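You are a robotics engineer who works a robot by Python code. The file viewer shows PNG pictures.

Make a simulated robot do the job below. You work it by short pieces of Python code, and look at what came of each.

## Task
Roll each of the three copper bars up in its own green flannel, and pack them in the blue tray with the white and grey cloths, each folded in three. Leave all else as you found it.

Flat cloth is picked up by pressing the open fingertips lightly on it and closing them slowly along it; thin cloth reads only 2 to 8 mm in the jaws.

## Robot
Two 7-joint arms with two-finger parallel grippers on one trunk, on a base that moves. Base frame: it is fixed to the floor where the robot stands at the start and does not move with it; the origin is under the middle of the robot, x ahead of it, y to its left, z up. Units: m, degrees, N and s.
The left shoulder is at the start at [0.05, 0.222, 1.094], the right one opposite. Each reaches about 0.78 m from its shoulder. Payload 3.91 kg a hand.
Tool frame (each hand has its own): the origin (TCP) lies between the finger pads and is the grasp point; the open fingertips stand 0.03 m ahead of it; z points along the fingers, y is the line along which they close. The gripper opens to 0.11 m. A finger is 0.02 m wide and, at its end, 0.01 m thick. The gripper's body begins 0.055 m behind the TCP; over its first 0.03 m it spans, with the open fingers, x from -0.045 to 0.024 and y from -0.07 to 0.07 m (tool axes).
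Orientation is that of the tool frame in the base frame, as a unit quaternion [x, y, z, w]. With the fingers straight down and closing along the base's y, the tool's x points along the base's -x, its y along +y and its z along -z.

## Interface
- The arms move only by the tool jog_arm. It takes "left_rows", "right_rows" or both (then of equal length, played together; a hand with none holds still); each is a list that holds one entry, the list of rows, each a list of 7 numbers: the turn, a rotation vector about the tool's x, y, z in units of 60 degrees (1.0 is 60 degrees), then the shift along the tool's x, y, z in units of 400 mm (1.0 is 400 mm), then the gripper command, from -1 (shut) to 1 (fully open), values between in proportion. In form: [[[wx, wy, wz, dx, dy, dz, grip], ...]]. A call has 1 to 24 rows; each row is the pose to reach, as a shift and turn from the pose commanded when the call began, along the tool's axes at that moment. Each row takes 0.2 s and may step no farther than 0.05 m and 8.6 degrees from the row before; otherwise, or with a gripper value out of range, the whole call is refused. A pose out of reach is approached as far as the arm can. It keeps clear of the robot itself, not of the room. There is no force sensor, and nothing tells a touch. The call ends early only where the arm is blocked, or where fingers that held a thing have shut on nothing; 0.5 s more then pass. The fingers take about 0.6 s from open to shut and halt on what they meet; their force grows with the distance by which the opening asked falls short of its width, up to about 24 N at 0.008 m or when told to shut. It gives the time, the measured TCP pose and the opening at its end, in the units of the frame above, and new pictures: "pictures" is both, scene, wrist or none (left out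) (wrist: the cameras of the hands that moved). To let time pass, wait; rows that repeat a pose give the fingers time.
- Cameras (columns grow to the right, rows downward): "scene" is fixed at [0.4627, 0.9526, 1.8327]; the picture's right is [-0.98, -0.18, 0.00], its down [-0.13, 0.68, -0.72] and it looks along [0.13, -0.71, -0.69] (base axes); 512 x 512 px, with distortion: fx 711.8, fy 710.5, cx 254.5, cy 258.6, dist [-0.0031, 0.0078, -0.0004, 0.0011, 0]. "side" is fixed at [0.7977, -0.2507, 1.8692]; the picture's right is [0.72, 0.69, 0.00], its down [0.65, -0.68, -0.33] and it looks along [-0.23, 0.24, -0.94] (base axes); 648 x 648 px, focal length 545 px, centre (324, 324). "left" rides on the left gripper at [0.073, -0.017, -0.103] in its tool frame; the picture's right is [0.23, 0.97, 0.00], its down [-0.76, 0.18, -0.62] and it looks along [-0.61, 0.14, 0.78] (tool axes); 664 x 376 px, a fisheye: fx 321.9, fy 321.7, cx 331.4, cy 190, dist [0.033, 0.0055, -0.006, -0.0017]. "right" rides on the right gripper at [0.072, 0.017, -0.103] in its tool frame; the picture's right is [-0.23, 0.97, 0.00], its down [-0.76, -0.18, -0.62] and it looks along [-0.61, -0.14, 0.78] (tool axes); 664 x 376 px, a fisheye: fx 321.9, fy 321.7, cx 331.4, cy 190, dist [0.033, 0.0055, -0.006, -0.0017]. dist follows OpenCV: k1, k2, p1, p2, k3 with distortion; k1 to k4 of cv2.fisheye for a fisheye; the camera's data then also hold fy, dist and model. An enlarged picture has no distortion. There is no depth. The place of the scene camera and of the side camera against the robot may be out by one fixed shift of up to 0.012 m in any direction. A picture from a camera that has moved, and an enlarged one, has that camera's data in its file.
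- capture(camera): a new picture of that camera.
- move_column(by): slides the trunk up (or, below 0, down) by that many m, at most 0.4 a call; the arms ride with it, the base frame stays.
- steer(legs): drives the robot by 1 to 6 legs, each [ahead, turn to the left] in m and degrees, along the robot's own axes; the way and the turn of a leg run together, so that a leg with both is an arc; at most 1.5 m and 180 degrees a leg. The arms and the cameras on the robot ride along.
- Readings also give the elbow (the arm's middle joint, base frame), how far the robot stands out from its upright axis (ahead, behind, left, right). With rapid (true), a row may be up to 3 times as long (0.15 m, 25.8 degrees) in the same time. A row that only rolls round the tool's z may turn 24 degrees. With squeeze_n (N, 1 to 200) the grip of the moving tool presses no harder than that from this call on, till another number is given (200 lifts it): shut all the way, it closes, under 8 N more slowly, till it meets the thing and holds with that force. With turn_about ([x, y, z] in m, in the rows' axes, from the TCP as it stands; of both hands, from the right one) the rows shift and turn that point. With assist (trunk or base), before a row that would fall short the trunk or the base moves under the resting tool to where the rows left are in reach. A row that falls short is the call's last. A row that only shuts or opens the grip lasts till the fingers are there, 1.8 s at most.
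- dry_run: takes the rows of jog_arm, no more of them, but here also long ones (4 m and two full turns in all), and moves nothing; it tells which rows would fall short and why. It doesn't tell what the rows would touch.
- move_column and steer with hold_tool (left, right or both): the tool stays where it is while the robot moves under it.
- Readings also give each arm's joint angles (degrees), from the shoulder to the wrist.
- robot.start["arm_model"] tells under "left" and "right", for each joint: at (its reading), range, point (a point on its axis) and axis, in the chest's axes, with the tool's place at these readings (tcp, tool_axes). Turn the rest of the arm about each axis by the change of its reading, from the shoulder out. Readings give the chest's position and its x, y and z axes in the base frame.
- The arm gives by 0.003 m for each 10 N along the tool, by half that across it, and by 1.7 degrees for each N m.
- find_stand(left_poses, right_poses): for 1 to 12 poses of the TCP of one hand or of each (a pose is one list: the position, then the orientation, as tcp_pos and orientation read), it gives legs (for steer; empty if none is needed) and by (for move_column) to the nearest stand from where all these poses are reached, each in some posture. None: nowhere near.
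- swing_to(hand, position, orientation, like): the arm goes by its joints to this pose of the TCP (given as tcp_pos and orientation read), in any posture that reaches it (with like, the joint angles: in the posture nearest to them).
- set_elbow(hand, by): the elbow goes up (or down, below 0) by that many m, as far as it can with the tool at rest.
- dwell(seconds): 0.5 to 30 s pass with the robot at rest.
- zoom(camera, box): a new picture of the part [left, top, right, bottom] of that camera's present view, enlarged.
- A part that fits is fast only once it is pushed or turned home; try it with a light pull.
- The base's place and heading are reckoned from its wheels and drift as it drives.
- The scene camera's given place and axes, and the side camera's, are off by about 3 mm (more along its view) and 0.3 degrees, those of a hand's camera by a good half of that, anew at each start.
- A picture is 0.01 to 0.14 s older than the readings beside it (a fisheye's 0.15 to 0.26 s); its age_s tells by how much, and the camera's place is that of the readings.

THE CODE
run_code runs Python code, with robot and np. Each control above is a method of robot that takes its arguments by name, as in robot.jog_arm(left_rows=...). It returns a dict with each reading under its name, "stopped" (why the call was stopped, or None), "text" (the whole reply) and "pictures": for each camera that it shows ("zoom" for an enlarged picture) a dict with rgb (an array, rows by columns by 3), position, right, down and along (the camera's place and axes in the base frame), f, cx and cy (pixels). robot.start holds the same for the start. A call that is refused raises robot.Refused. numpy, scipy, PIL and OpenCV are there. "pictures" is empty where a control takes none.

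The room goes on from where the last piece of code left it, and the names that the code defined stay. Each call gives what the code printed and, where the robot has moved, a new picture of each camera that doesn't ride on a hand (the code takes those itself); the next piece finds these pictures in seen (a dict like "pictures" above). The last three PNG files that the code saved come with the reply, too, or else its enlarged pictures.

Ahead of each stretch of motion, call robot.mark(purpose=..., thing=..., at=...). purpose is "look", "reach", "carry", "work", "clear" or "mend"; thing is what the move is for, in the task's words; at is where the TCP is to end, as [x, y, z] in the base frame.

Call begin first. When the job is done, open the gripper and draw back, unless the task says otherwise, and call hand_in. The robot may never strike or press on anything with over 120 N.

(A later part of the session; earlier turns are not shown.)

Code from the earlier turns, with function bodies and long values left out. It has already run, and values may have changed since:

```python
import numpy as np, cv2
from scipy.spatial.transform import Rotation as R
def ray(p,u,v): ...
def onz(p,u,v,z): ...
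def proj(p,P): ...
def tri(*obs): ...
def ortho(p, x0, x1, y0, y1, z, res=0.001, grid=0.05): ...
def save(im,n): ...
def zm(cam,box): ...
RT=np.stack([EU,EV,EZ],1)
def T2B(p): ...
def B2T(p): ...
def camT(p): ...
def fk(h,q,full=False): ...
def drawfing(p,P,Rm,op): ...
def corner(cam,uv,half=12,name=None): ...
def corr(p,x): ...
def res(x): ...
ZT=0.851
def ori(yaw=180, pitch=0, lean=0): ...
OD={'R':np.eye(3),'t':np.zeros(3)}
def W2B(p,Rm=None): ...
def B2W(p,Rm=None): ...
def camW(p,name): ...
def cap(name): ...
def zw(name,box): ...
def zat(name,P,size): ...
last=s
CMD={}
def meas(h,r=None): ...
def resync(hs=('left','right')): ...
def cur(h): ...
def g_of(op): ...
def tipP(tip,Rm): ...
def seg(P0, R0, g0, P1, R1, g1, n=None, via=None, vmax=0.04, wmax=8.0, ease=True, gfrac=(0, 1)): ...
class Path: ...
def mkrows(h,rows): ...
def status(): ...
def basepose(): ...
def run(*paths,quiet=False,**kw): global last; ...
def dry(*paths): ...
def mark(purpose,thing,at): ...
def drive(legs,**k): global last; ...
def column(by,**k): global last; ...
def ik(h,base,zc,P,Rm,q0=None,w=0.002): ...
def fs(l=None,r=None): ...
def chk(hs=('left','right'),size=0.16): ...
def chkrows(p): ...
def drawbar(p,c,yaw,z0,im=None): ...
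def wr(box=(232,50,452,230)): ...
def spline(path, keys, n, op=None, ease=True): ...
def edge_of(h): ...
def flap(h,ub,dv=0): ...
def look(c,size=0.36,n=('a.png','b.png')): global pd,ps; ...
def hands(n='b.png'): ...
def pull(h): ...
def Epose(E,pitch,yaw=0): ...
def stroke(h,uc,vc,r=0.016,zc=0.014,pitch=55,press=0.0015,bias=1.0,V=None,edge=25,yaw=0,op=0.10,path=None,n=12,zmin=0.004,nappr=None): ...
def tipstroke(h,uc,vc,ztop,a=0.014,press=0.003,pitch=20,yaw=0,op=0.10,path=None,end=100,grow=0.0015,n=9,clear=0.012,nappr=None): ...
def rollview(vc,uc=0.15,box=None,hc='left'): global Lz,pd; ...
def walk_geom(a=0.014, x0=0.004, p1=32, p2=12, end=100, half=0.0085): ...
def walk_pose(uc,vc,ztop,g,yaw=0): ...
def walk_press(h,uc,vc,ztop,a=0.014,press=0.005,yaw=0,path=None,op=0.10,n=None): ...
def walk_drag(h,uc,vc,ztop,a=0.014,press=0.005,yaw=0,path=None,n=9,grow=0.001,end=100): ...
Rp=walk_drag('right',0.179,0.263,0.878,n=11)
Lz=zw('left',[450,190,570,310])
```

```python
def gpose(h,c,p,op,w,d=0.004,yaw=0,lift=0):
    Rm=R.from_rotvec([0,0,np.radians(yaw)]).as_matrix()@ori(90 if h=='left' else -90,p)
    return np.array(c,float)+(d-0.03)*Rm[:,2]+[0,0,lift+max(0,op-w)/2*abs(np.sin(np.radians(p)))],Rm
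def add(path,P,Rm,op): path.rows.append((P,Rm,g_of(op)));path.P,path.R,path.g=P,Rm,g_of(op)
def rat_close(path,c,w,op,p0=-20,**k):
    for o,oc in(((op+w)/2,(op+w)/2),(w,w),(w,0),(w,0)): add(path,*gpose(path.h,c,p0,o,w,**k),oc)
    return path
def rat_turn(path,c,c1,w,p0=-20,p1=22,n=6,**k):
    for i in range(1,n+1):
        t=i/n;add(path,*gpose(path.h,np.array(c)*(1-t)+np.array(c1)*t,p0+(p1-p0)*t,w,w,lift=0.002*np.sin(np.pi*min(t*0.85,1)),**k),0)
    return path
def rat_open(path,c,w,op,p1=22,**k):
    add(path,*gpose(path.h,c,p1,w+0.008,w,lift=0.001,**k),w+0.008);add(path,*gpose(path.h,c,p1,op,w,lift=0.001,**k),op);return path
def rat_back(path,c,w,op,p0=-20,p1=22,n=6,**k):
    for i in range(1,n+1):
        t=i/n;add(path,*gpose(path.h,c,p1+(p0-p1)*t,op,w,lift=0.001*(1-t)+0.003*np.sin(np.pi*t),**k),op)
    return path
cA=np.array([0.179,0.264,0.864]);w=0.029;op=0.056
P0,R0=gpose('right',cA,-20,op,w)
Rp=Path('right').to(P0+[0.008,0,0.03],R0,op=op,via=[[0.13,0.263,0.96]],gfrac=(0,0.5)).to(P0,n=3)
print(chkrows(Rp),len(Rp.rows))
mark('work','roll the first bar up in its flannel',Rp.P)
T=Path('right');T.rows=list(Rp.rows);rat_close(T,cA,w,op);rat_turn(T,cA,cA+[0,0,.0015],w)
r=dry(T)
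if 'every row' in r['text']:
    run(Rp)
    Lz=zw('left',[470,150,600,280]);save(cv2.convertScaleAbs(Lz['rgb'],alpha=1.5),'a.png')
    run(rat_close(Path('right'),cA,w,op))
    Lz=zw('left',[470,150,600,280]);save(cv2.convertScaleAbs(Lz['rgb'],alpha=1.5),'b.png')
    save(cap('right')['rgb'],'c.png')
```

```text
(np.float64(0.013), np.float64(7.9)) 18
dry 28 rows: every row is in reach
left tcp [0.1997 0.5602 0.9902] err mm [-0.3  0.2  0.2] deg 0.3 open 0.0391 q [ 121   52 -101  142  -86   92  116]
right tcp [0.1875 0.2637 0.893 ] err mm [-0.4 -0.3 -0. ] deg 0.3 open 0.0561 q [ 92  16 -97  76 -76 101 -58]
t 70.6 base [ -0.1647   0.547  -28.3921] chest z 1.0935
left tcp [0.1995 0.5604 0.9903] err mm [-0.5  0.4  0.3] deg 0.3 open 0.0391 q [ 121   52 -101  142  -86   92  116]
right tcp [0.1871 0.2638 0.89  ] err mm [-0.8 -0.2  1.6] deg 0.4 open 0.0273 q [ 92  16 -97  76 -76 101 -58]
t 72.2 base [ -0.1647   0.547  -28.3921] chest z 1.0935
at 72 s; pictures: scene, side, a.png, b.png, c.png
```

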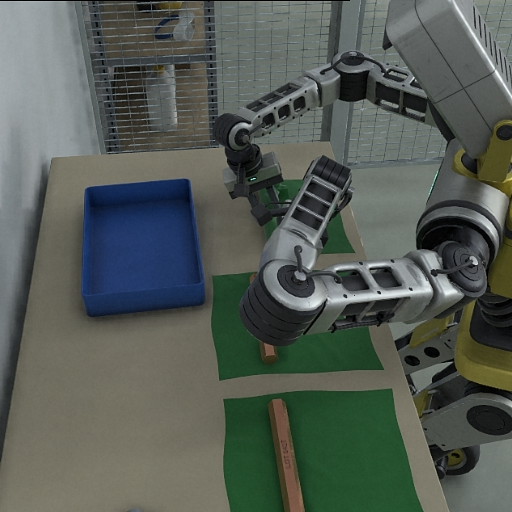

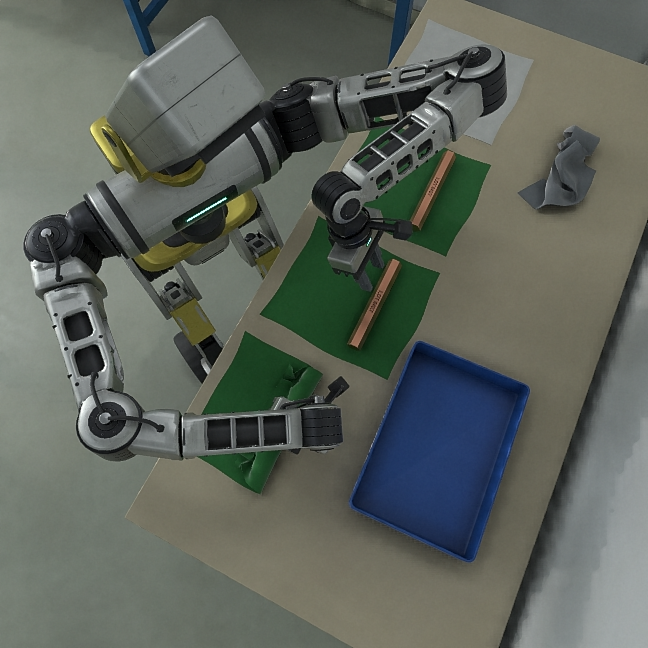

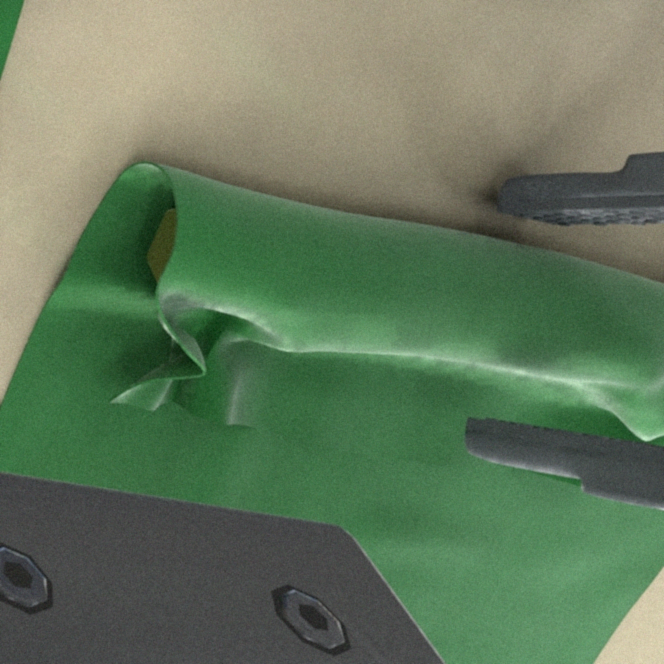

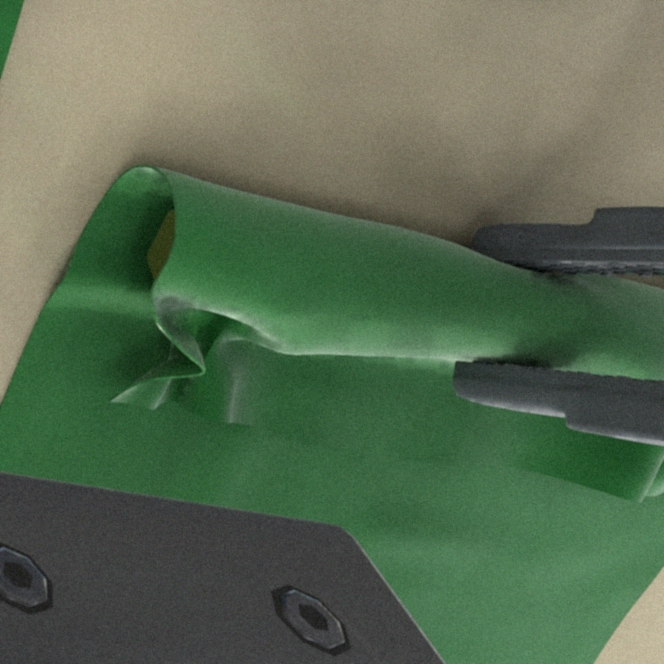

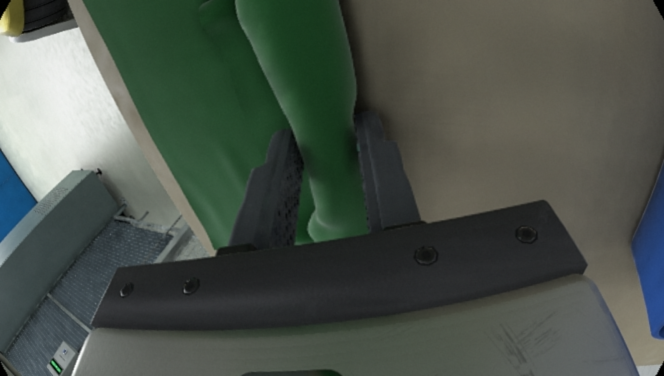

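```python
cA1=cA+[0,0,0.002]
Rp=Path('right');rat_turn(Rp,cA,cA1,w,p1=24);run(Rp)
Lz=zw('left',[470,150,600,280]);save(cv2.convertScaleAbs(Lz['rgb'],alpha=1.5),'b.png')
Rp=Path('right');rat_open(Rp,cA1,w,op,p1=24);rat_back(Rp,cA1,w,op,p1=24);run(Rp)
Lz=zw('left',[470,150,600,280]);save(cv2.convertScaleAbs(Lz['rgb'],alpha=1.5),'c.png')
rollview(0.263)
```

```text
left tcp [0.1995 0.5601 0.9904] err mm [-0.5  0.1  0.4] deg 0.3 open 0.0391 q [ 120   51 -102  142  -87   92  117]
right tcp [0.1671 0.2639 0.8903] err mm [-1.3 -0.1 -0.4] deg 0.3 open 0.027 q [  90   41  -97  120 -113   69  -35]
t 73.8 base [ -0.1647   0.547  -28.3921] chest z 1.0988
left tcp [0.1996 0.5602 0.9904] err mm [-0.4  0.2  0.4] deg 0.3 open 0.0391 q [ 120   51 -102  142  -87   92  117]
right tcp [0.1869 0.2638 0.8953] err mm [-1.  -0.2  0.3] deg 0.5 open 0.0558 q [ 91  16 -97  76 -76 101 -58]
t 76.0 base [ -0.1647   0.547  -28.3921] chest z 1.0989
at 76 s; pictures: scene, side, b.png, c.png, a.png
```

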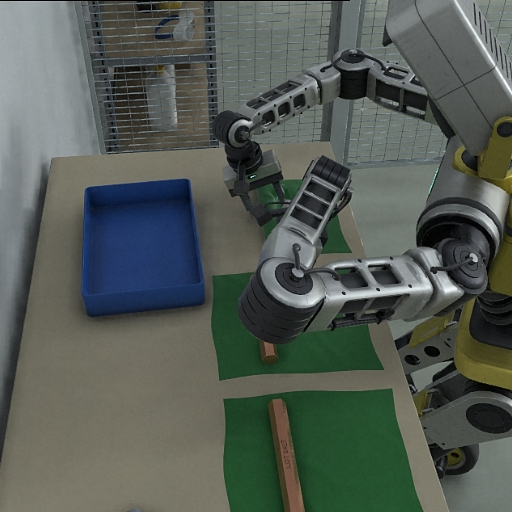

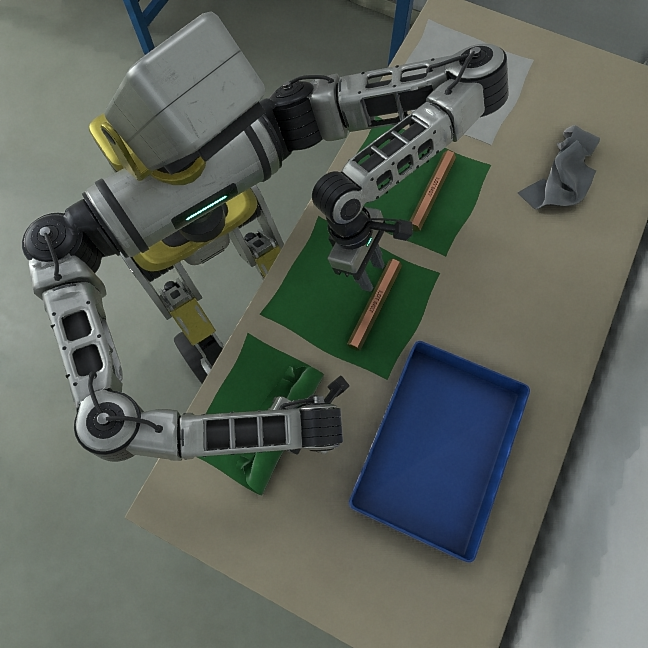

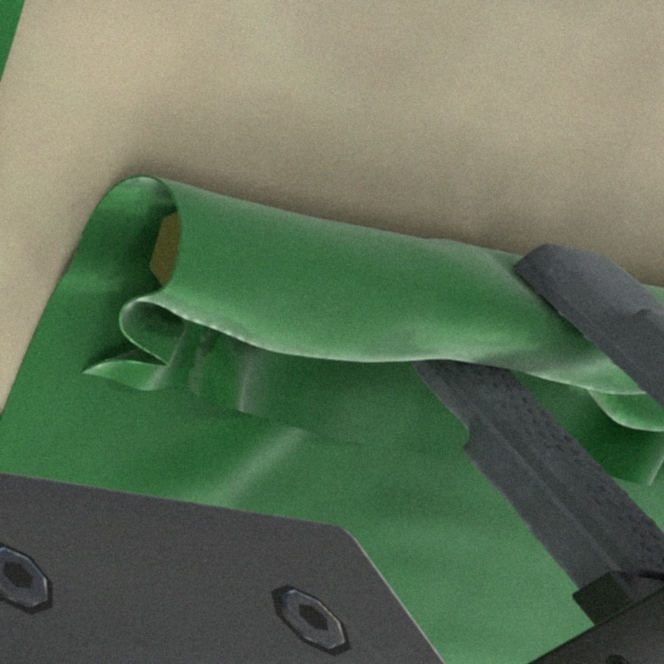

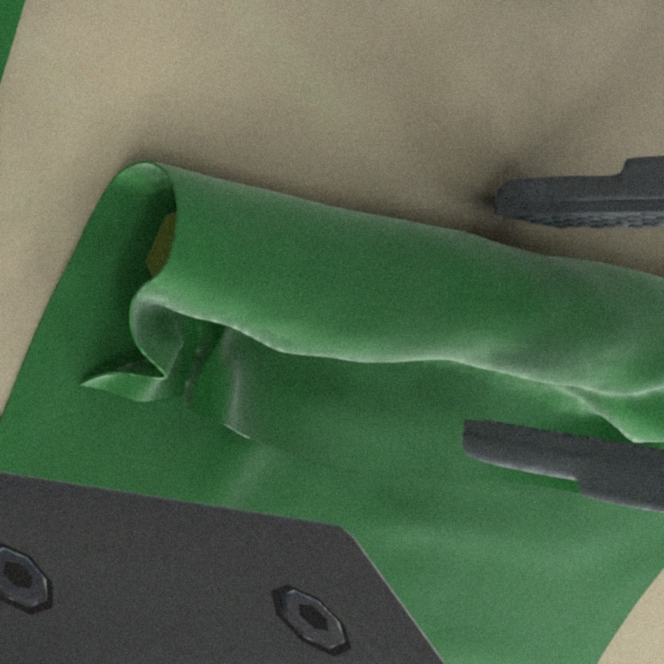

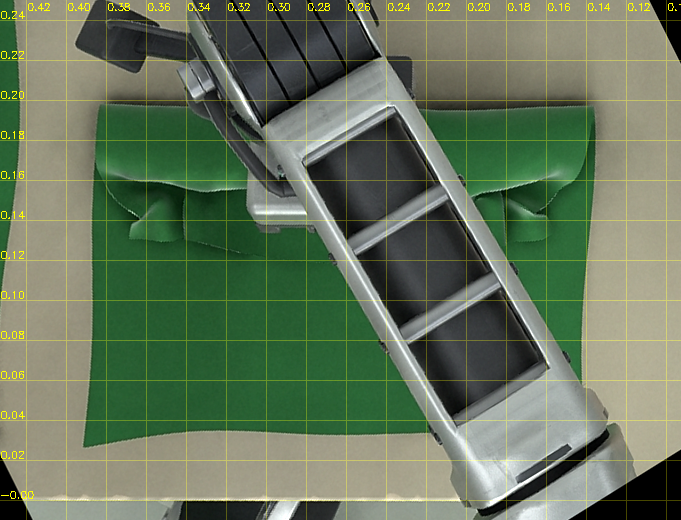

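```python
def cycle(path,c,w,op,adv=0.016,dz=0.0,p0=-20,p1=25,yaw=0,back=True,d=0.004):
    h=path.h;c=np.array(c,float);f=np.array([-np.cos(np.radians(yaw)),-np.sin(np.radians(yaw)),0]);c1=c+adv*f+[0,0,dz]
    k=dict(yaw=yaw,d=d)
    for o,oc in(((op+w)/2,(op+w)/2),(w,w),(w,0),(w,0)): add(path,*gpose(h,c,p0,o,w,**k),oc)
    for i in range(1,7):
        t=i/6;add(path,*gpose(h,c*(1-t)+c1*t,p0+(p1-p0)*t,w,w,lift=0.0025*np.sin(np.pi*t*0.75),**k),0)
    add(path,*gpose(h,c1,p1,w+0.006,w,lift=0.002,**k),w+0.006);add(path,*gpose(h,c1,p1-3,w+0.014,w,lift=0.005,**k),w+0.014)
    if back:
        for i in range(1,6):
            t=i/5;o=min(op,w+0.014+0.006*i);add(path,*gpose(h,c1,p1-3+(p0-p1+3)*t,o,w,lift=0.005*(1-t)+0.004*np.sin(np.pi*t),**k),o)
    return c1
cA=np.array([0.179,0.264,0.8648]);w=0.028
Rp=Path('right');cA=cycle(Rp,cA,w,op,dz=0.001);print(chkrows(Rp));run(Rp,quiet=True)
Lz=zw('left',[460,160,590,290]);save(cv2.convertScaleAbs(Lz['rgb'],alpha=1.5),'b.png')
Rp=Path('right');cA=cycle(Rp,cA,w,op,dz=0.0005);run(Rp)
Lz=zw('left',[460,180,590,310]);save(cv2.convertScaleAbs(Lz['rgb'],alpha=1.5),'c.png')
rollview(0.263);print(cA)
```

```text
(np.float64(0.006), np.float64(8.4))
left tcp [0.1997 0.5601 0.9904] err mm [-0.3  0.1  0.4] deg 0.3 open 0.0391 q [ 120   51 -102  142  -87   92  117]
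right tcp [0.1559 0.2637 0.8963] err mm [ 0.  -0.3  0.8] deg 0.5 open 0.0542 q [ 93  22 -99  86 -75  98 -54]
t 83.9 base [ -0.1647   0.547  -28.3921] chest z 1.0997
[0.147  0.264  0.8663]
at 84 s; pictures: scene, side, b.png, c.png, a.png
```

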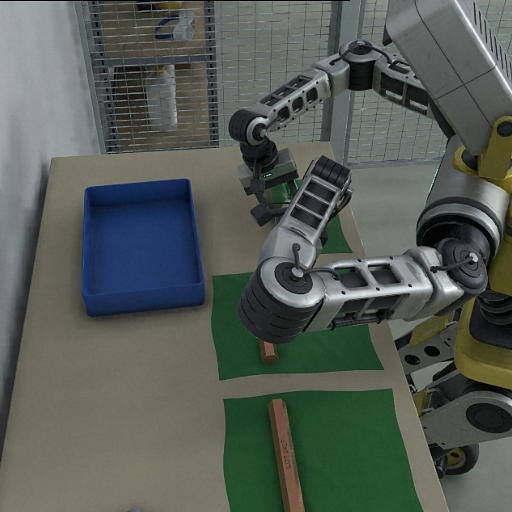

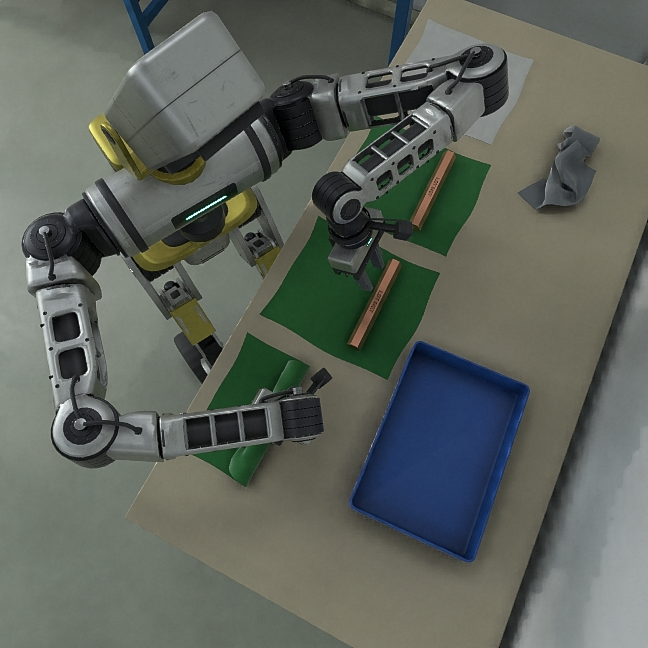

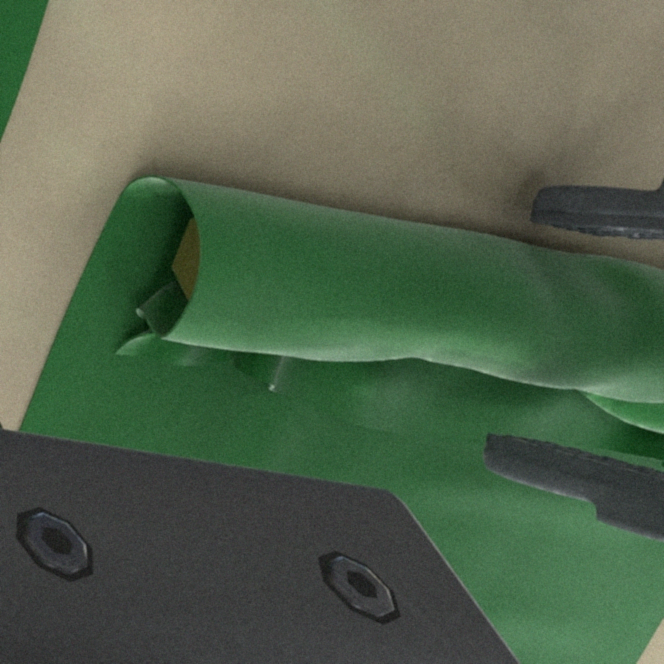

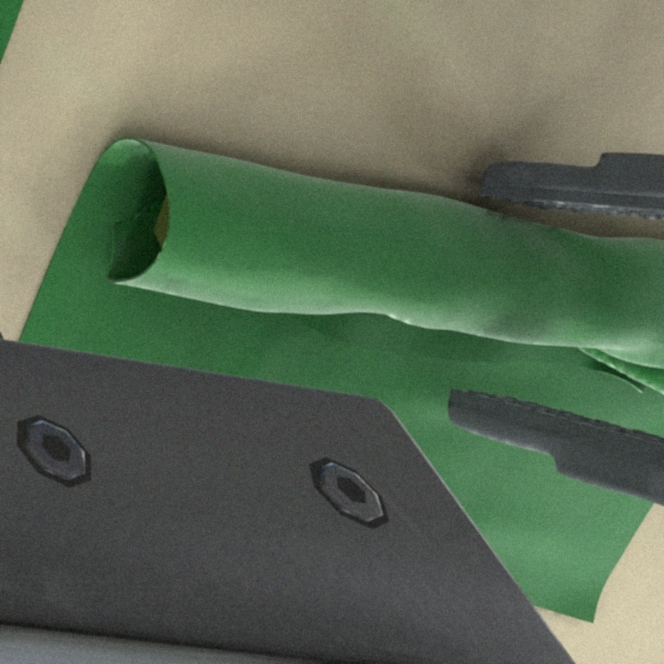

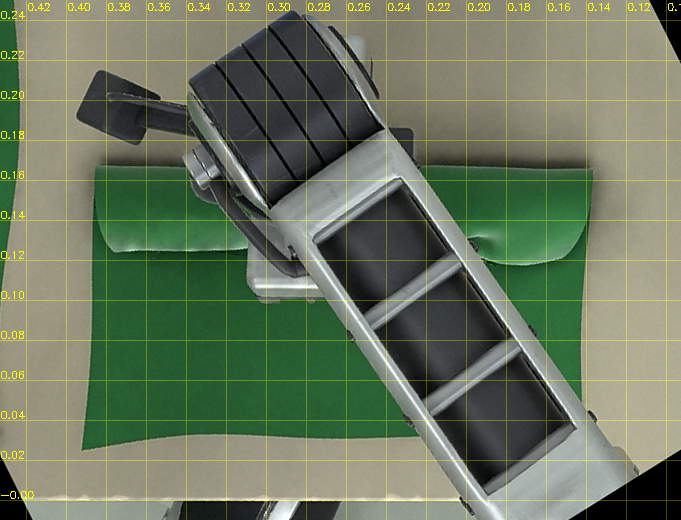

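```python
def bite(path,c,w,op,p0=-20,yaw=0,d=0.004):
    for o,oc in(((op+w)/2,(op+w)/2),(w,w),(w,0)): add(path,*gpose(path.h,c,p0,o,w,yaw=yaw,d=d),oc)
    return path
def turn(path,c,w,op,adv=0.016,dz=0.0,p0=-20,p1=25,yaw=0,back=True,d=0.004):
    h=path.h;c=np.array(c,float);f=np.array([-np.cos(np.radians(yaw)),-np.sin(np.radians(yaw)),0]);c1=c+adv*f+[0,0,dz]
    k=dict(yaw=yaw,d=d);n=int(np.ceil((p1-p0)/8.4))
    for i in range(1,n+1):
        t=i/n;add(path,*gpose(h,c*(1-t)+c1*t,p0+(p1-p0)*t,w,w,lift=0.0025*np.sin(np.pi*t*0.75),**k),0)
    add(path,*gpose(h,c1,p1,w+0.006,w,lift=0.002,**k),w+0.006);add(path,*gpose(h,c1,p1-3,w+0.014,w,lift=0.005,**k),w+0.014)
    if back:
        n=int(np.ceil((p1-3-p0)/8.5))
        for i in range(1,n+1):
            t=i/n;o=min(op,w+0.014+0.006*i);add(path,*gpose(h,c1,p1-3+(p0-p1+3)*t,o,w,lift=0.005*(1-t)+0.004*np.sin(np.pi*t),**k),o)
    return c1
def brief(h):
    Pm,Rm=meas(h);print(h,'open',last[h+'_opening'],'err',np.round(RT.T@(Pm-CMD[h][0])*1000,1),'q',np.round(last[h+'_joint angles']).astype(int))
op=0.06;w=0.029
run(bite(Path('right'),cA,w,0.056),quiet=True);brief('right')
Rp=Path('right');cA=turn(Rp,cA,w,op,dz=0.0005);bite(Rp,cA,w,op);run(Rp,quiet=True);brief('right')
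Rp=Path('right');cA=turn(Rp,cA,w,op,adv=0.015);run(Rp,quiet=True);brief('right')
Lz=zw('left',[470,210,600,340]);save(cv2.convertScaleAbs(Lz['rgb'],alpha=1.5),'b.png')
save(cap('right')['rgb'],'c.png')
rollview(0.263);print(cA)
```

```text
right open 0.0276 err [-0.5 -0.1  1.8] q [ 93  22 -99  87 -75  98 -54]
right open 0.0276 err [-0.5  0.3  1.7] q [  95   24 -102   91  -73   96  -52]
right open 0.0598 err [-0.3  0.1  0.3] q [  95   26 -101   96  -73   96  -50]
[0.116  0.264  0.8668]
at 92 s; pictures: scene, side, b.png, c.png, a.png
```

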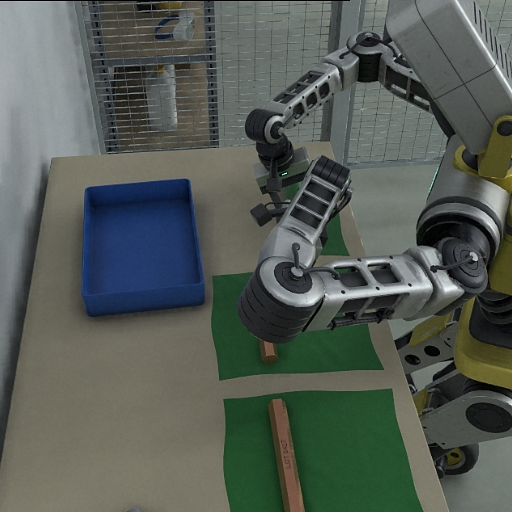

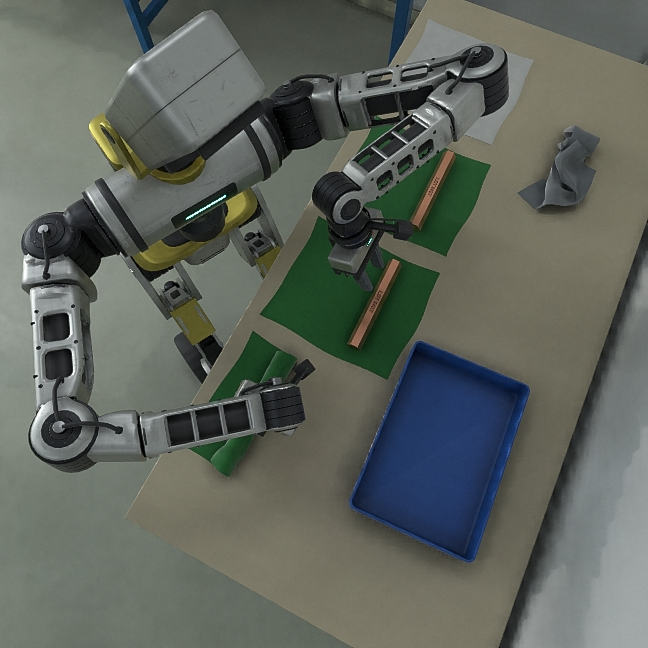

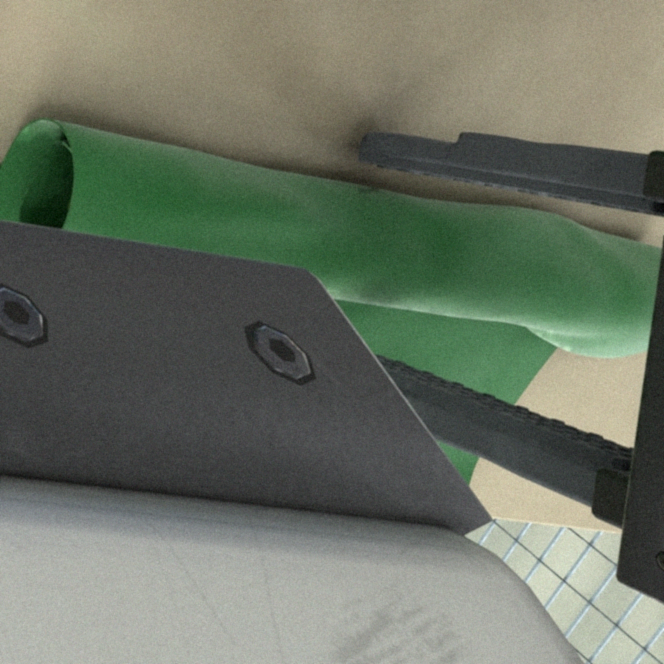

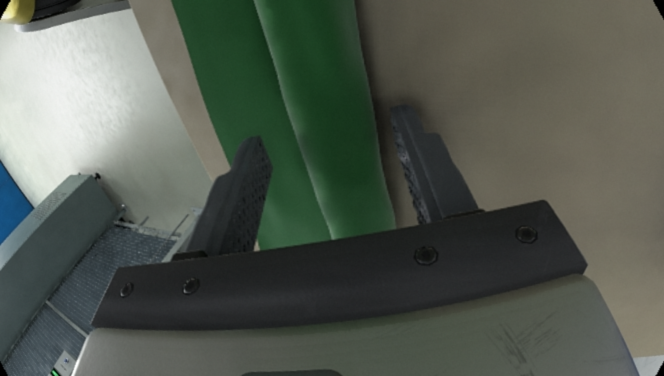

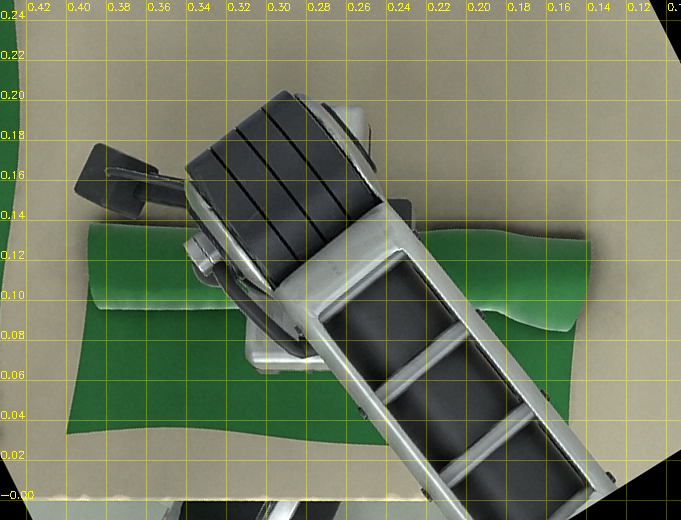

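```python
w=0.030
run(bite(Path('right'),cA,w,op),quiet=True);brief('right')
Rp=Path('right');cA=turn(Rp,cA,w,op,adv=0.012,dz=0.0003);bite(Rp,cA,w,op);run(Rp,quiet=True);brief('right')
Rp=Path('right');cA=turn(Rp,cA,w,op,adv=0.012);bite(Rp,cA,w,op);run(Rp,quiet=True);brief('right')
save(cv2.convertScaleAbs(zat('scene',[0.1,0.33,ZT+.01],0.2)['rgb'],alpha=1.5),'b.png')
save(cv2.convertScaleAbs(zm('right',[150,-100,500,250])['rgb'],alpha=1.3),'c.png')
rollview(0.263);print(cA)
```

```text
right open 0.0276 err [-0.4  0.2  1.2] q [  94   26 -101   95  -74   96  -50]
right open 0.0282 err [-0.4  0.2  1.5] q [  96   28 -103   99  -72   94  -49]
right open 0.0282 err [-0.3  0.2  1. ] q [  97   29 -104  102  -72   94  -48]
Traceback (most recent call last):
  File "code42", line 7, in <module>
    save(cv2.convertScaleAbs(zm('right',[150,-100,500,250])['rgb'],alpha=1.3),'c.png')
                             ~~^^^^^^^^^^^^^^^^^^^^^^^^^^^^
  File "code2", line 53, in zm
    def zm(cam,box): return robot.zoom(camera=cam,box=[int(b) for b in box])['pictures']['zoom']
                            ~~~~~~~~~~^^^^^^^^^^^^^^^^^^^^^^^^^^^^^^^^^^^^^^
Refused: -100 is not a number from 0 to 376
at 102 s; pictures: scene, side, b.png
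```

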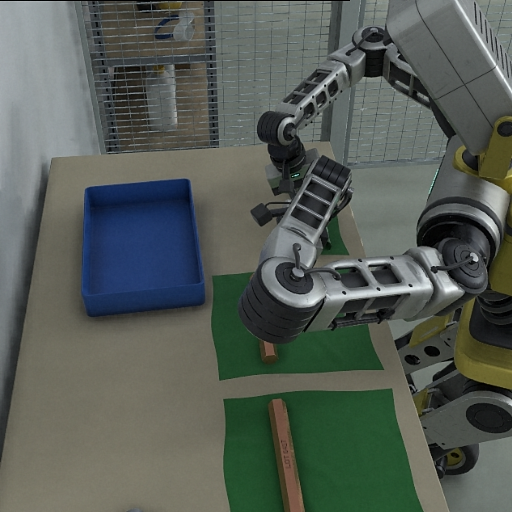

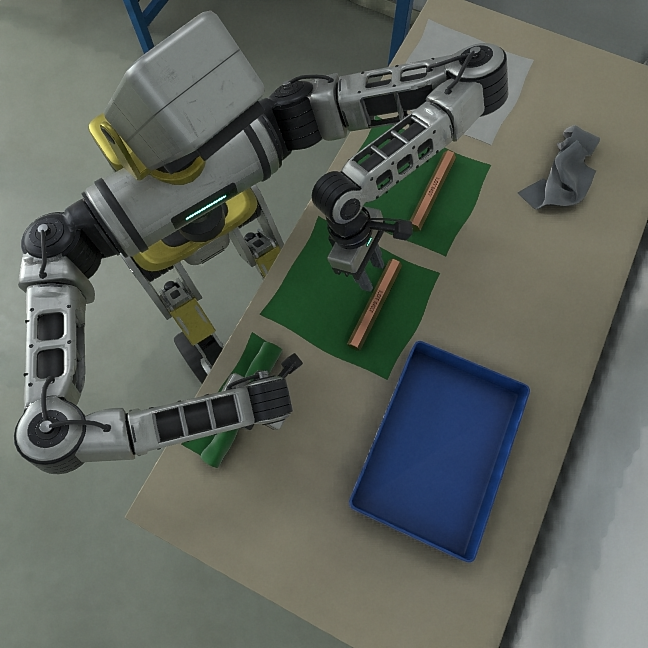

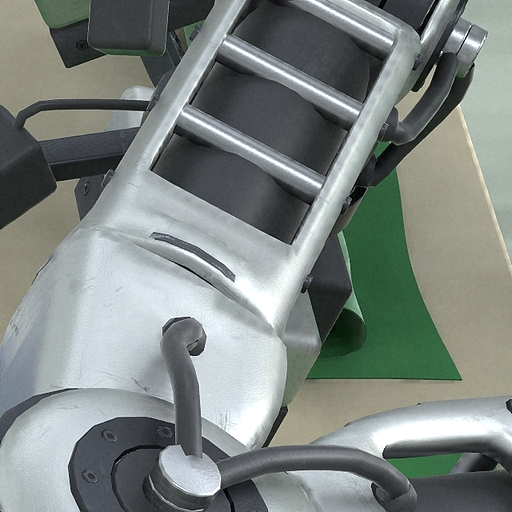

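```python
save(cv2.convertScaleAbs(zm('right',[130,0,500,60])['rgb'],alpha=1.3),'c.png')
rollview(0.263);print(cA)
```

```text
[0.092  0.264  0.8671]
at 102 s; pictures: c.png, a.png
```

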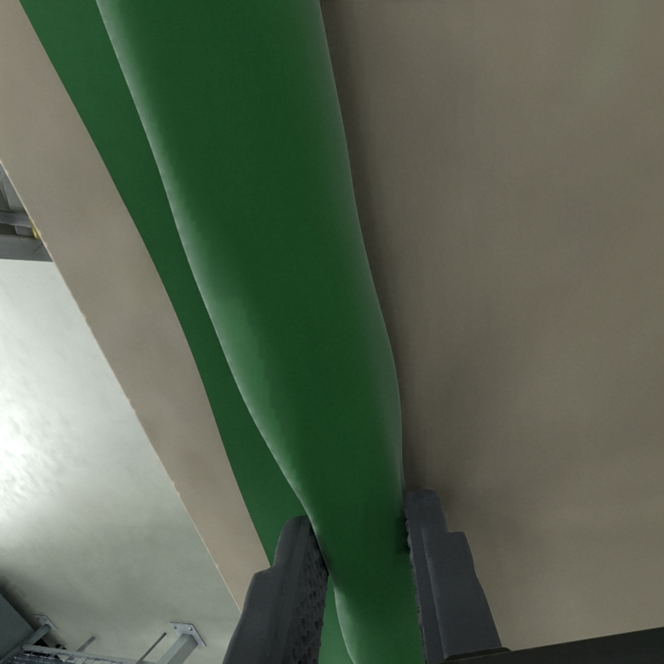

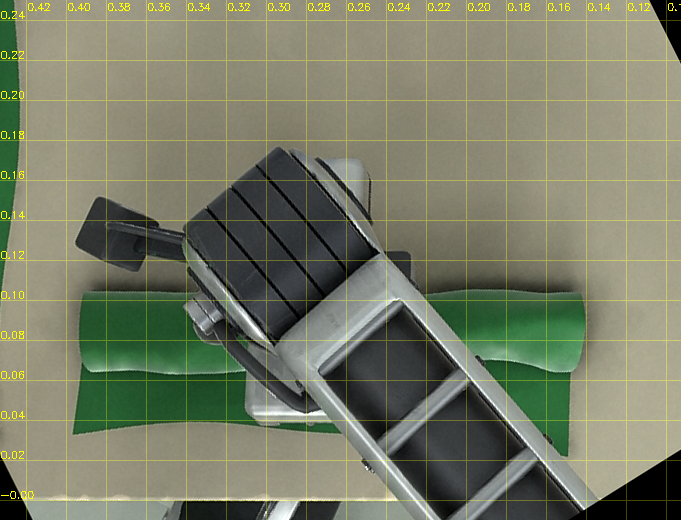

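```python
Rp=Path('right');cA=turn(Rp,cA,w,op,adv=0.009);bite(Rp,cA,w,op)
cA2=turn(Rp,cA,w,op,adv=0.009,back=False);Rp.by([0.0,0,0.07],op=0.05,n=4)
print(chkrows(Rp),len(Rp.rows))
r=dry(Rp)
if 'every row' in r['text']:
    run(Rp);cA=cA2
save(cv2.convertScaleAbs(zm('right',[130,0,500,200])['rgb'],alpha=1.3),'c.png')
rollview(0.263);print(cA)
```

```text
(np.float64(0.022), np.float64(8.4)) 28
dry 28 rows: every row is in reach
left tcp [0.1997 0.5603 0.9903] err mm [-0.3  0.3  0.3] deg 0.3 open 0.0391 q [ 120   51 -102  142  -87   92  117]
right tcp [0.0638 0.2637 0.9699] err mm [-0.4 -0.3  1.1] deg 0.2 open 0.0502 q [110  56 -98 141 -95  75 -31]
t 108.7 base [ -0.1647   0.547  -28.3921] chest z 1.0976
[0.074  0.264  0.8671]
at 109 s; pictures: scene, side, c.png, a.png
```

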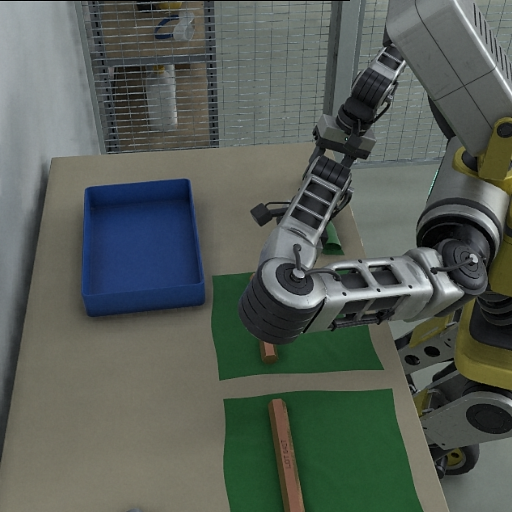

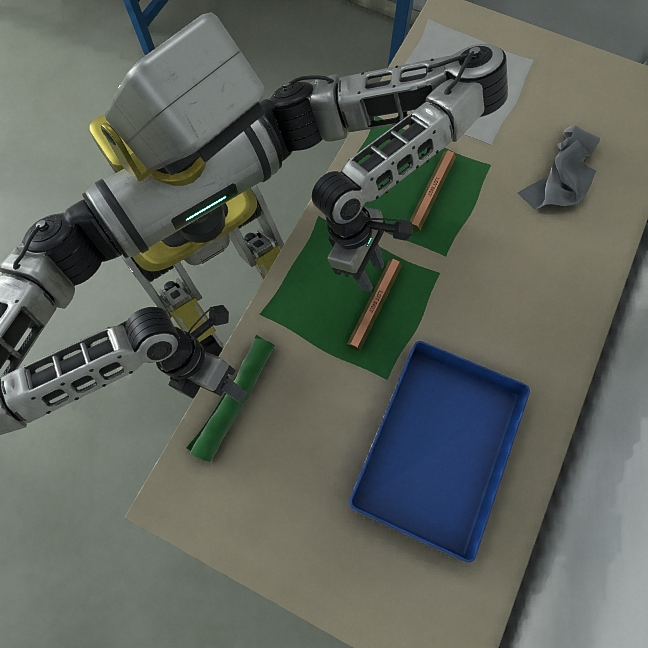

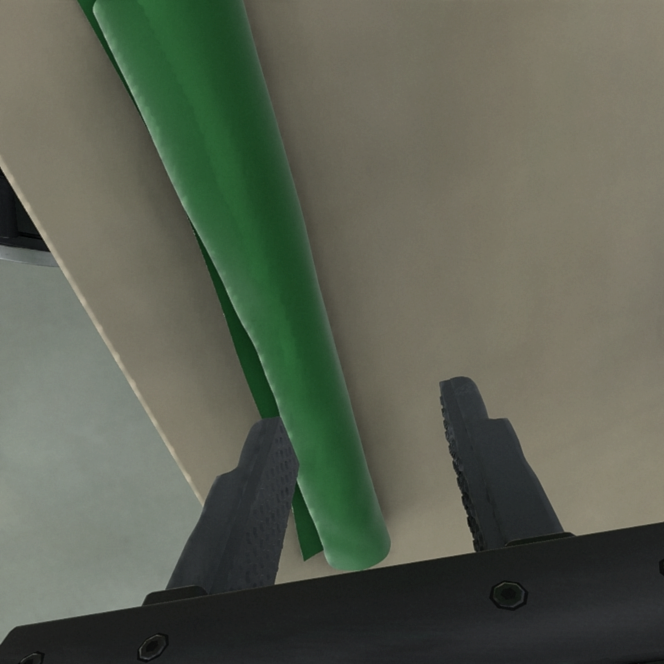

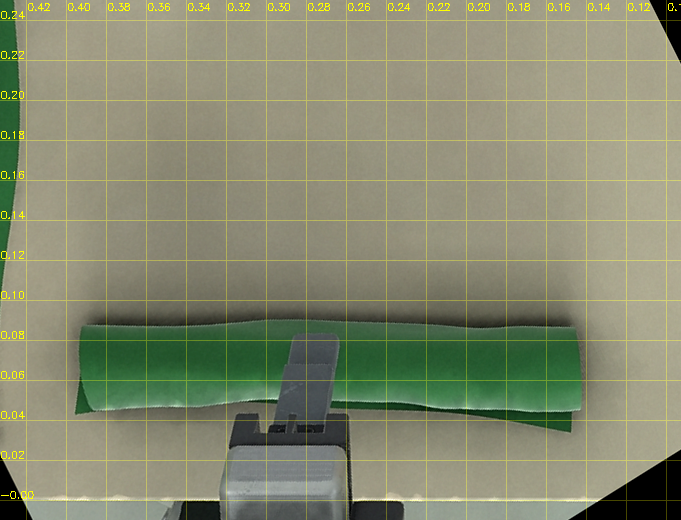

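```python
mark('reach','second green flannel',[0.045,0.76,0.99])
drive([[-0.11,28]])
save(chk(),'a.png')
```

```text
stopped None
left tcp [0.0418 0.7595 0.9901] err mm [0. 0. 0.] deg 0.0 open 0.0391 q [ 120   52 -102  142  -87   92  117]
right tcp [0.0623 0.4338 0.9695] err mm [0. 0. 0.] deg 0.0 open 0.0502 q [110  55 -98 141 -95  75 -31]
t 110.9 base [-0.2734  0.5741 -0.3921] chest z 1.0976
at 111 s; pictures: scene, side, a.png
```

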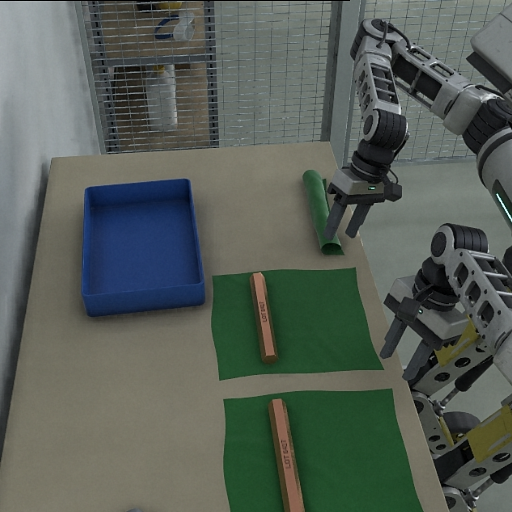

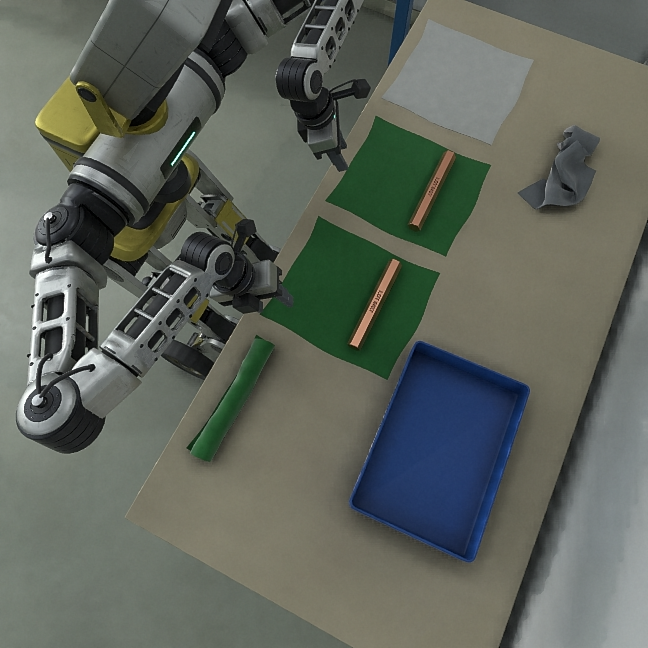

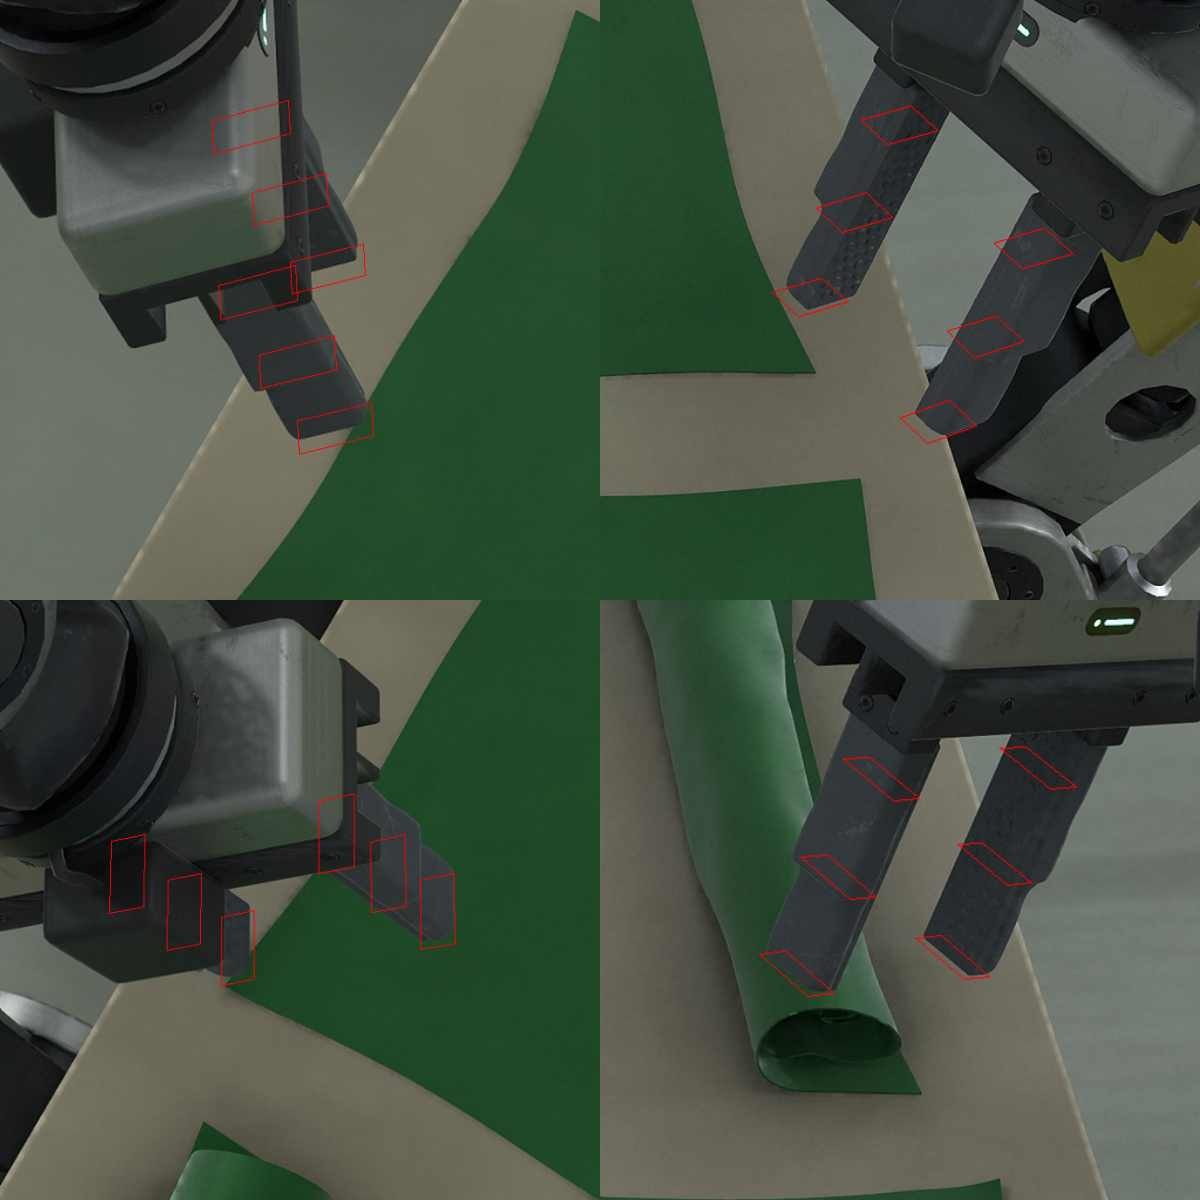

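```python
OD['t']=np.array([-0.0005,0.002,0.0])
mark('reach','far edge of the second green flannel',[0.2945,0.657,ZT+0.03])
Lp=Path('left').tip([0.2945,0.657,ZT+0.015],ori(90),op=0.045,via=[[0.28,0.67,1.02]],n=20).tip([0.2945,0.657,ZT-0.001],n=4)
Rp=Path('right').tip([0.288,0.449,ZT+0.015],ori(-90),op=0.032,via=[[0.28,0.445,1.0]],n=20).tip([0.288,0.449,ZT-0.001],n=4)
print(chkrows(Lp),chkrows(Rp))
r=dry(Lp,Rp)
if 'every row' in r['text']: run(Lp,Rp)
save(wr((200,30,460,230)),'a.png')
```

```text
(np.float64(0.02), np.float64(7.5)) (np.float64(0.017), np.float64(2.2))
dry 24 rows: every row is in reach
left tcp [0.2937 0.657  0.8812] err mm [-0.8  0.   1.2] deg 0.3 open 0.045 q [  92   12 -100   56  -84   83  -47]
right tcp [0.2873 0.4489 0.8817] err mm [-0.7 -0.1  1.7] deg 0.4 open 0.0322 q [  93   19 -102   62  -82   82  -48]
t 116.0 base [-0.2751  0.5751 -0.3921] chest z 1.0977
at 116 s; pictures: scene, side, a.png
```

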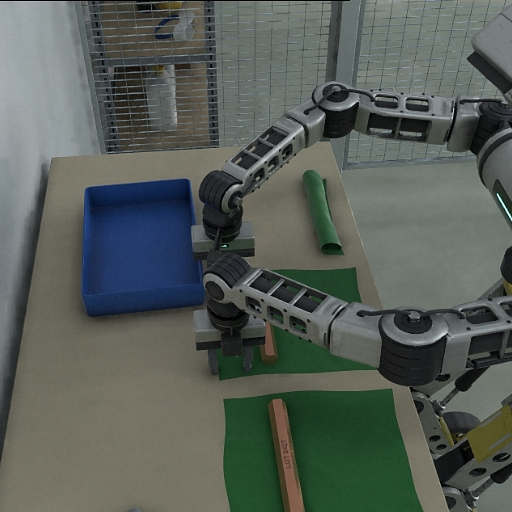

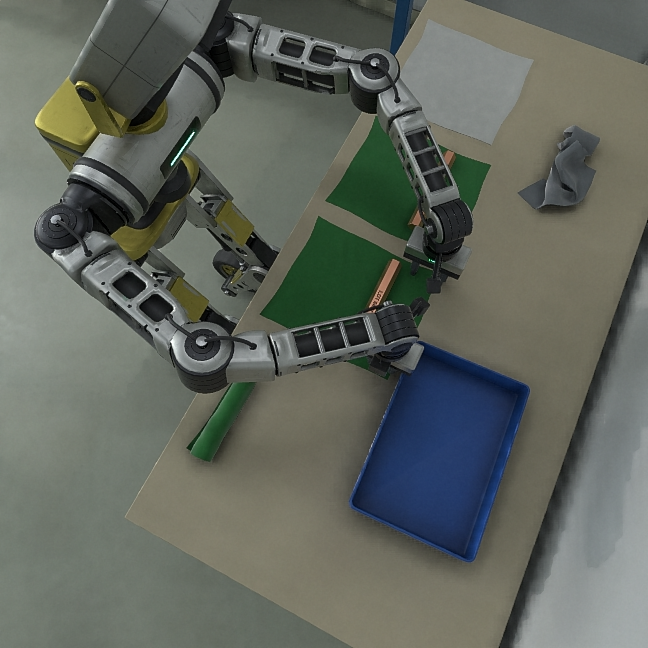

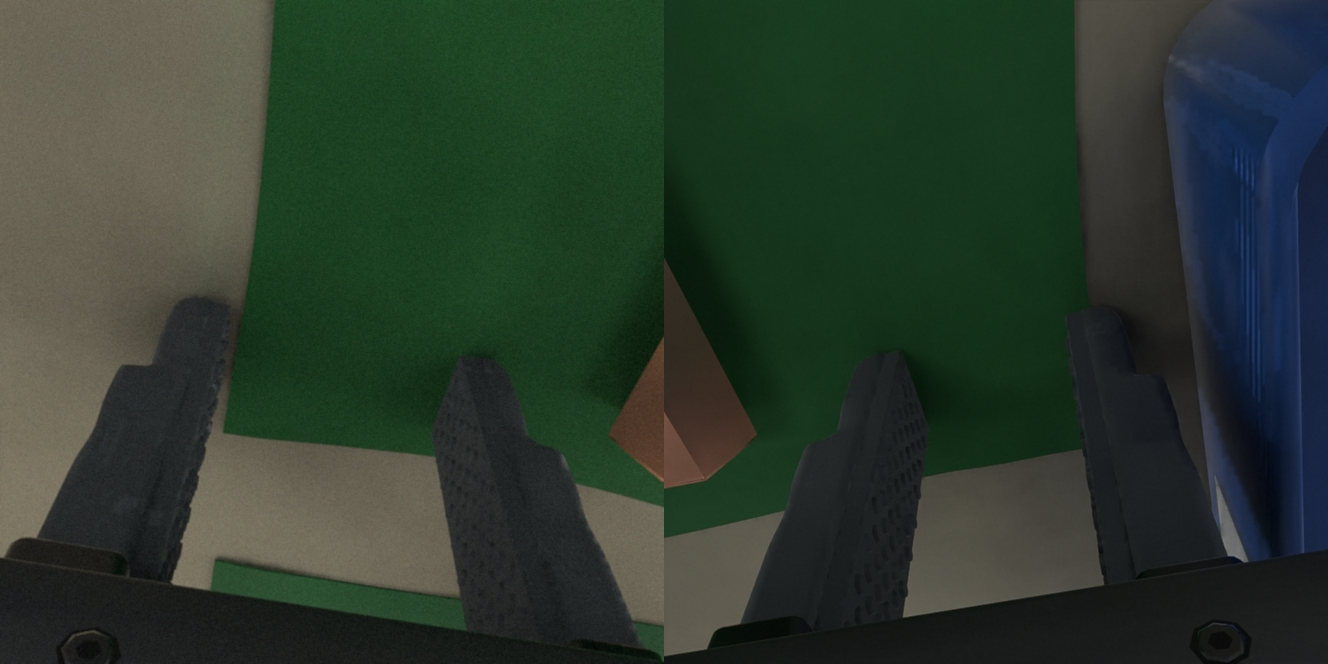

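```python
mark('work','pinch the second green flannel',[0.273,0.657,ZT+0.03])
Lp=Path('left').by([-0.0205,0,-0.0005],op=0.004,n=8,ease=False).to(op=0,n=1).hold(1)
Rp=Path('right').by([-0.014,0,0],op=0.004,n=7,ease=False).to(op=0,n=1).hold(1)
run(Lp,Rp)
save(wr((200,30,460,230)),'a.png')
look([0.25,0.55,ZT+.02],0.36,n=('b.png',))
```

```text
left tcp [0.2739 0.6566 0.8812] err mm [-0.1 -0.4  1.7] deg 0.2 open 0.0022 q [  92   16 -100   64  -84   83  -42]
right tcp [0.2743 0.4494 0.8817] err mm [0.3 0.4 1.7] deg 0.1 open 0.0071 q [  94   21 -102   67  -82   81  -45]
t 118.4 base [-0.2751  0.5751 -0.3921] chest z 1.0975
at 119 s; pictures: scene, side, a.png, b.png
```

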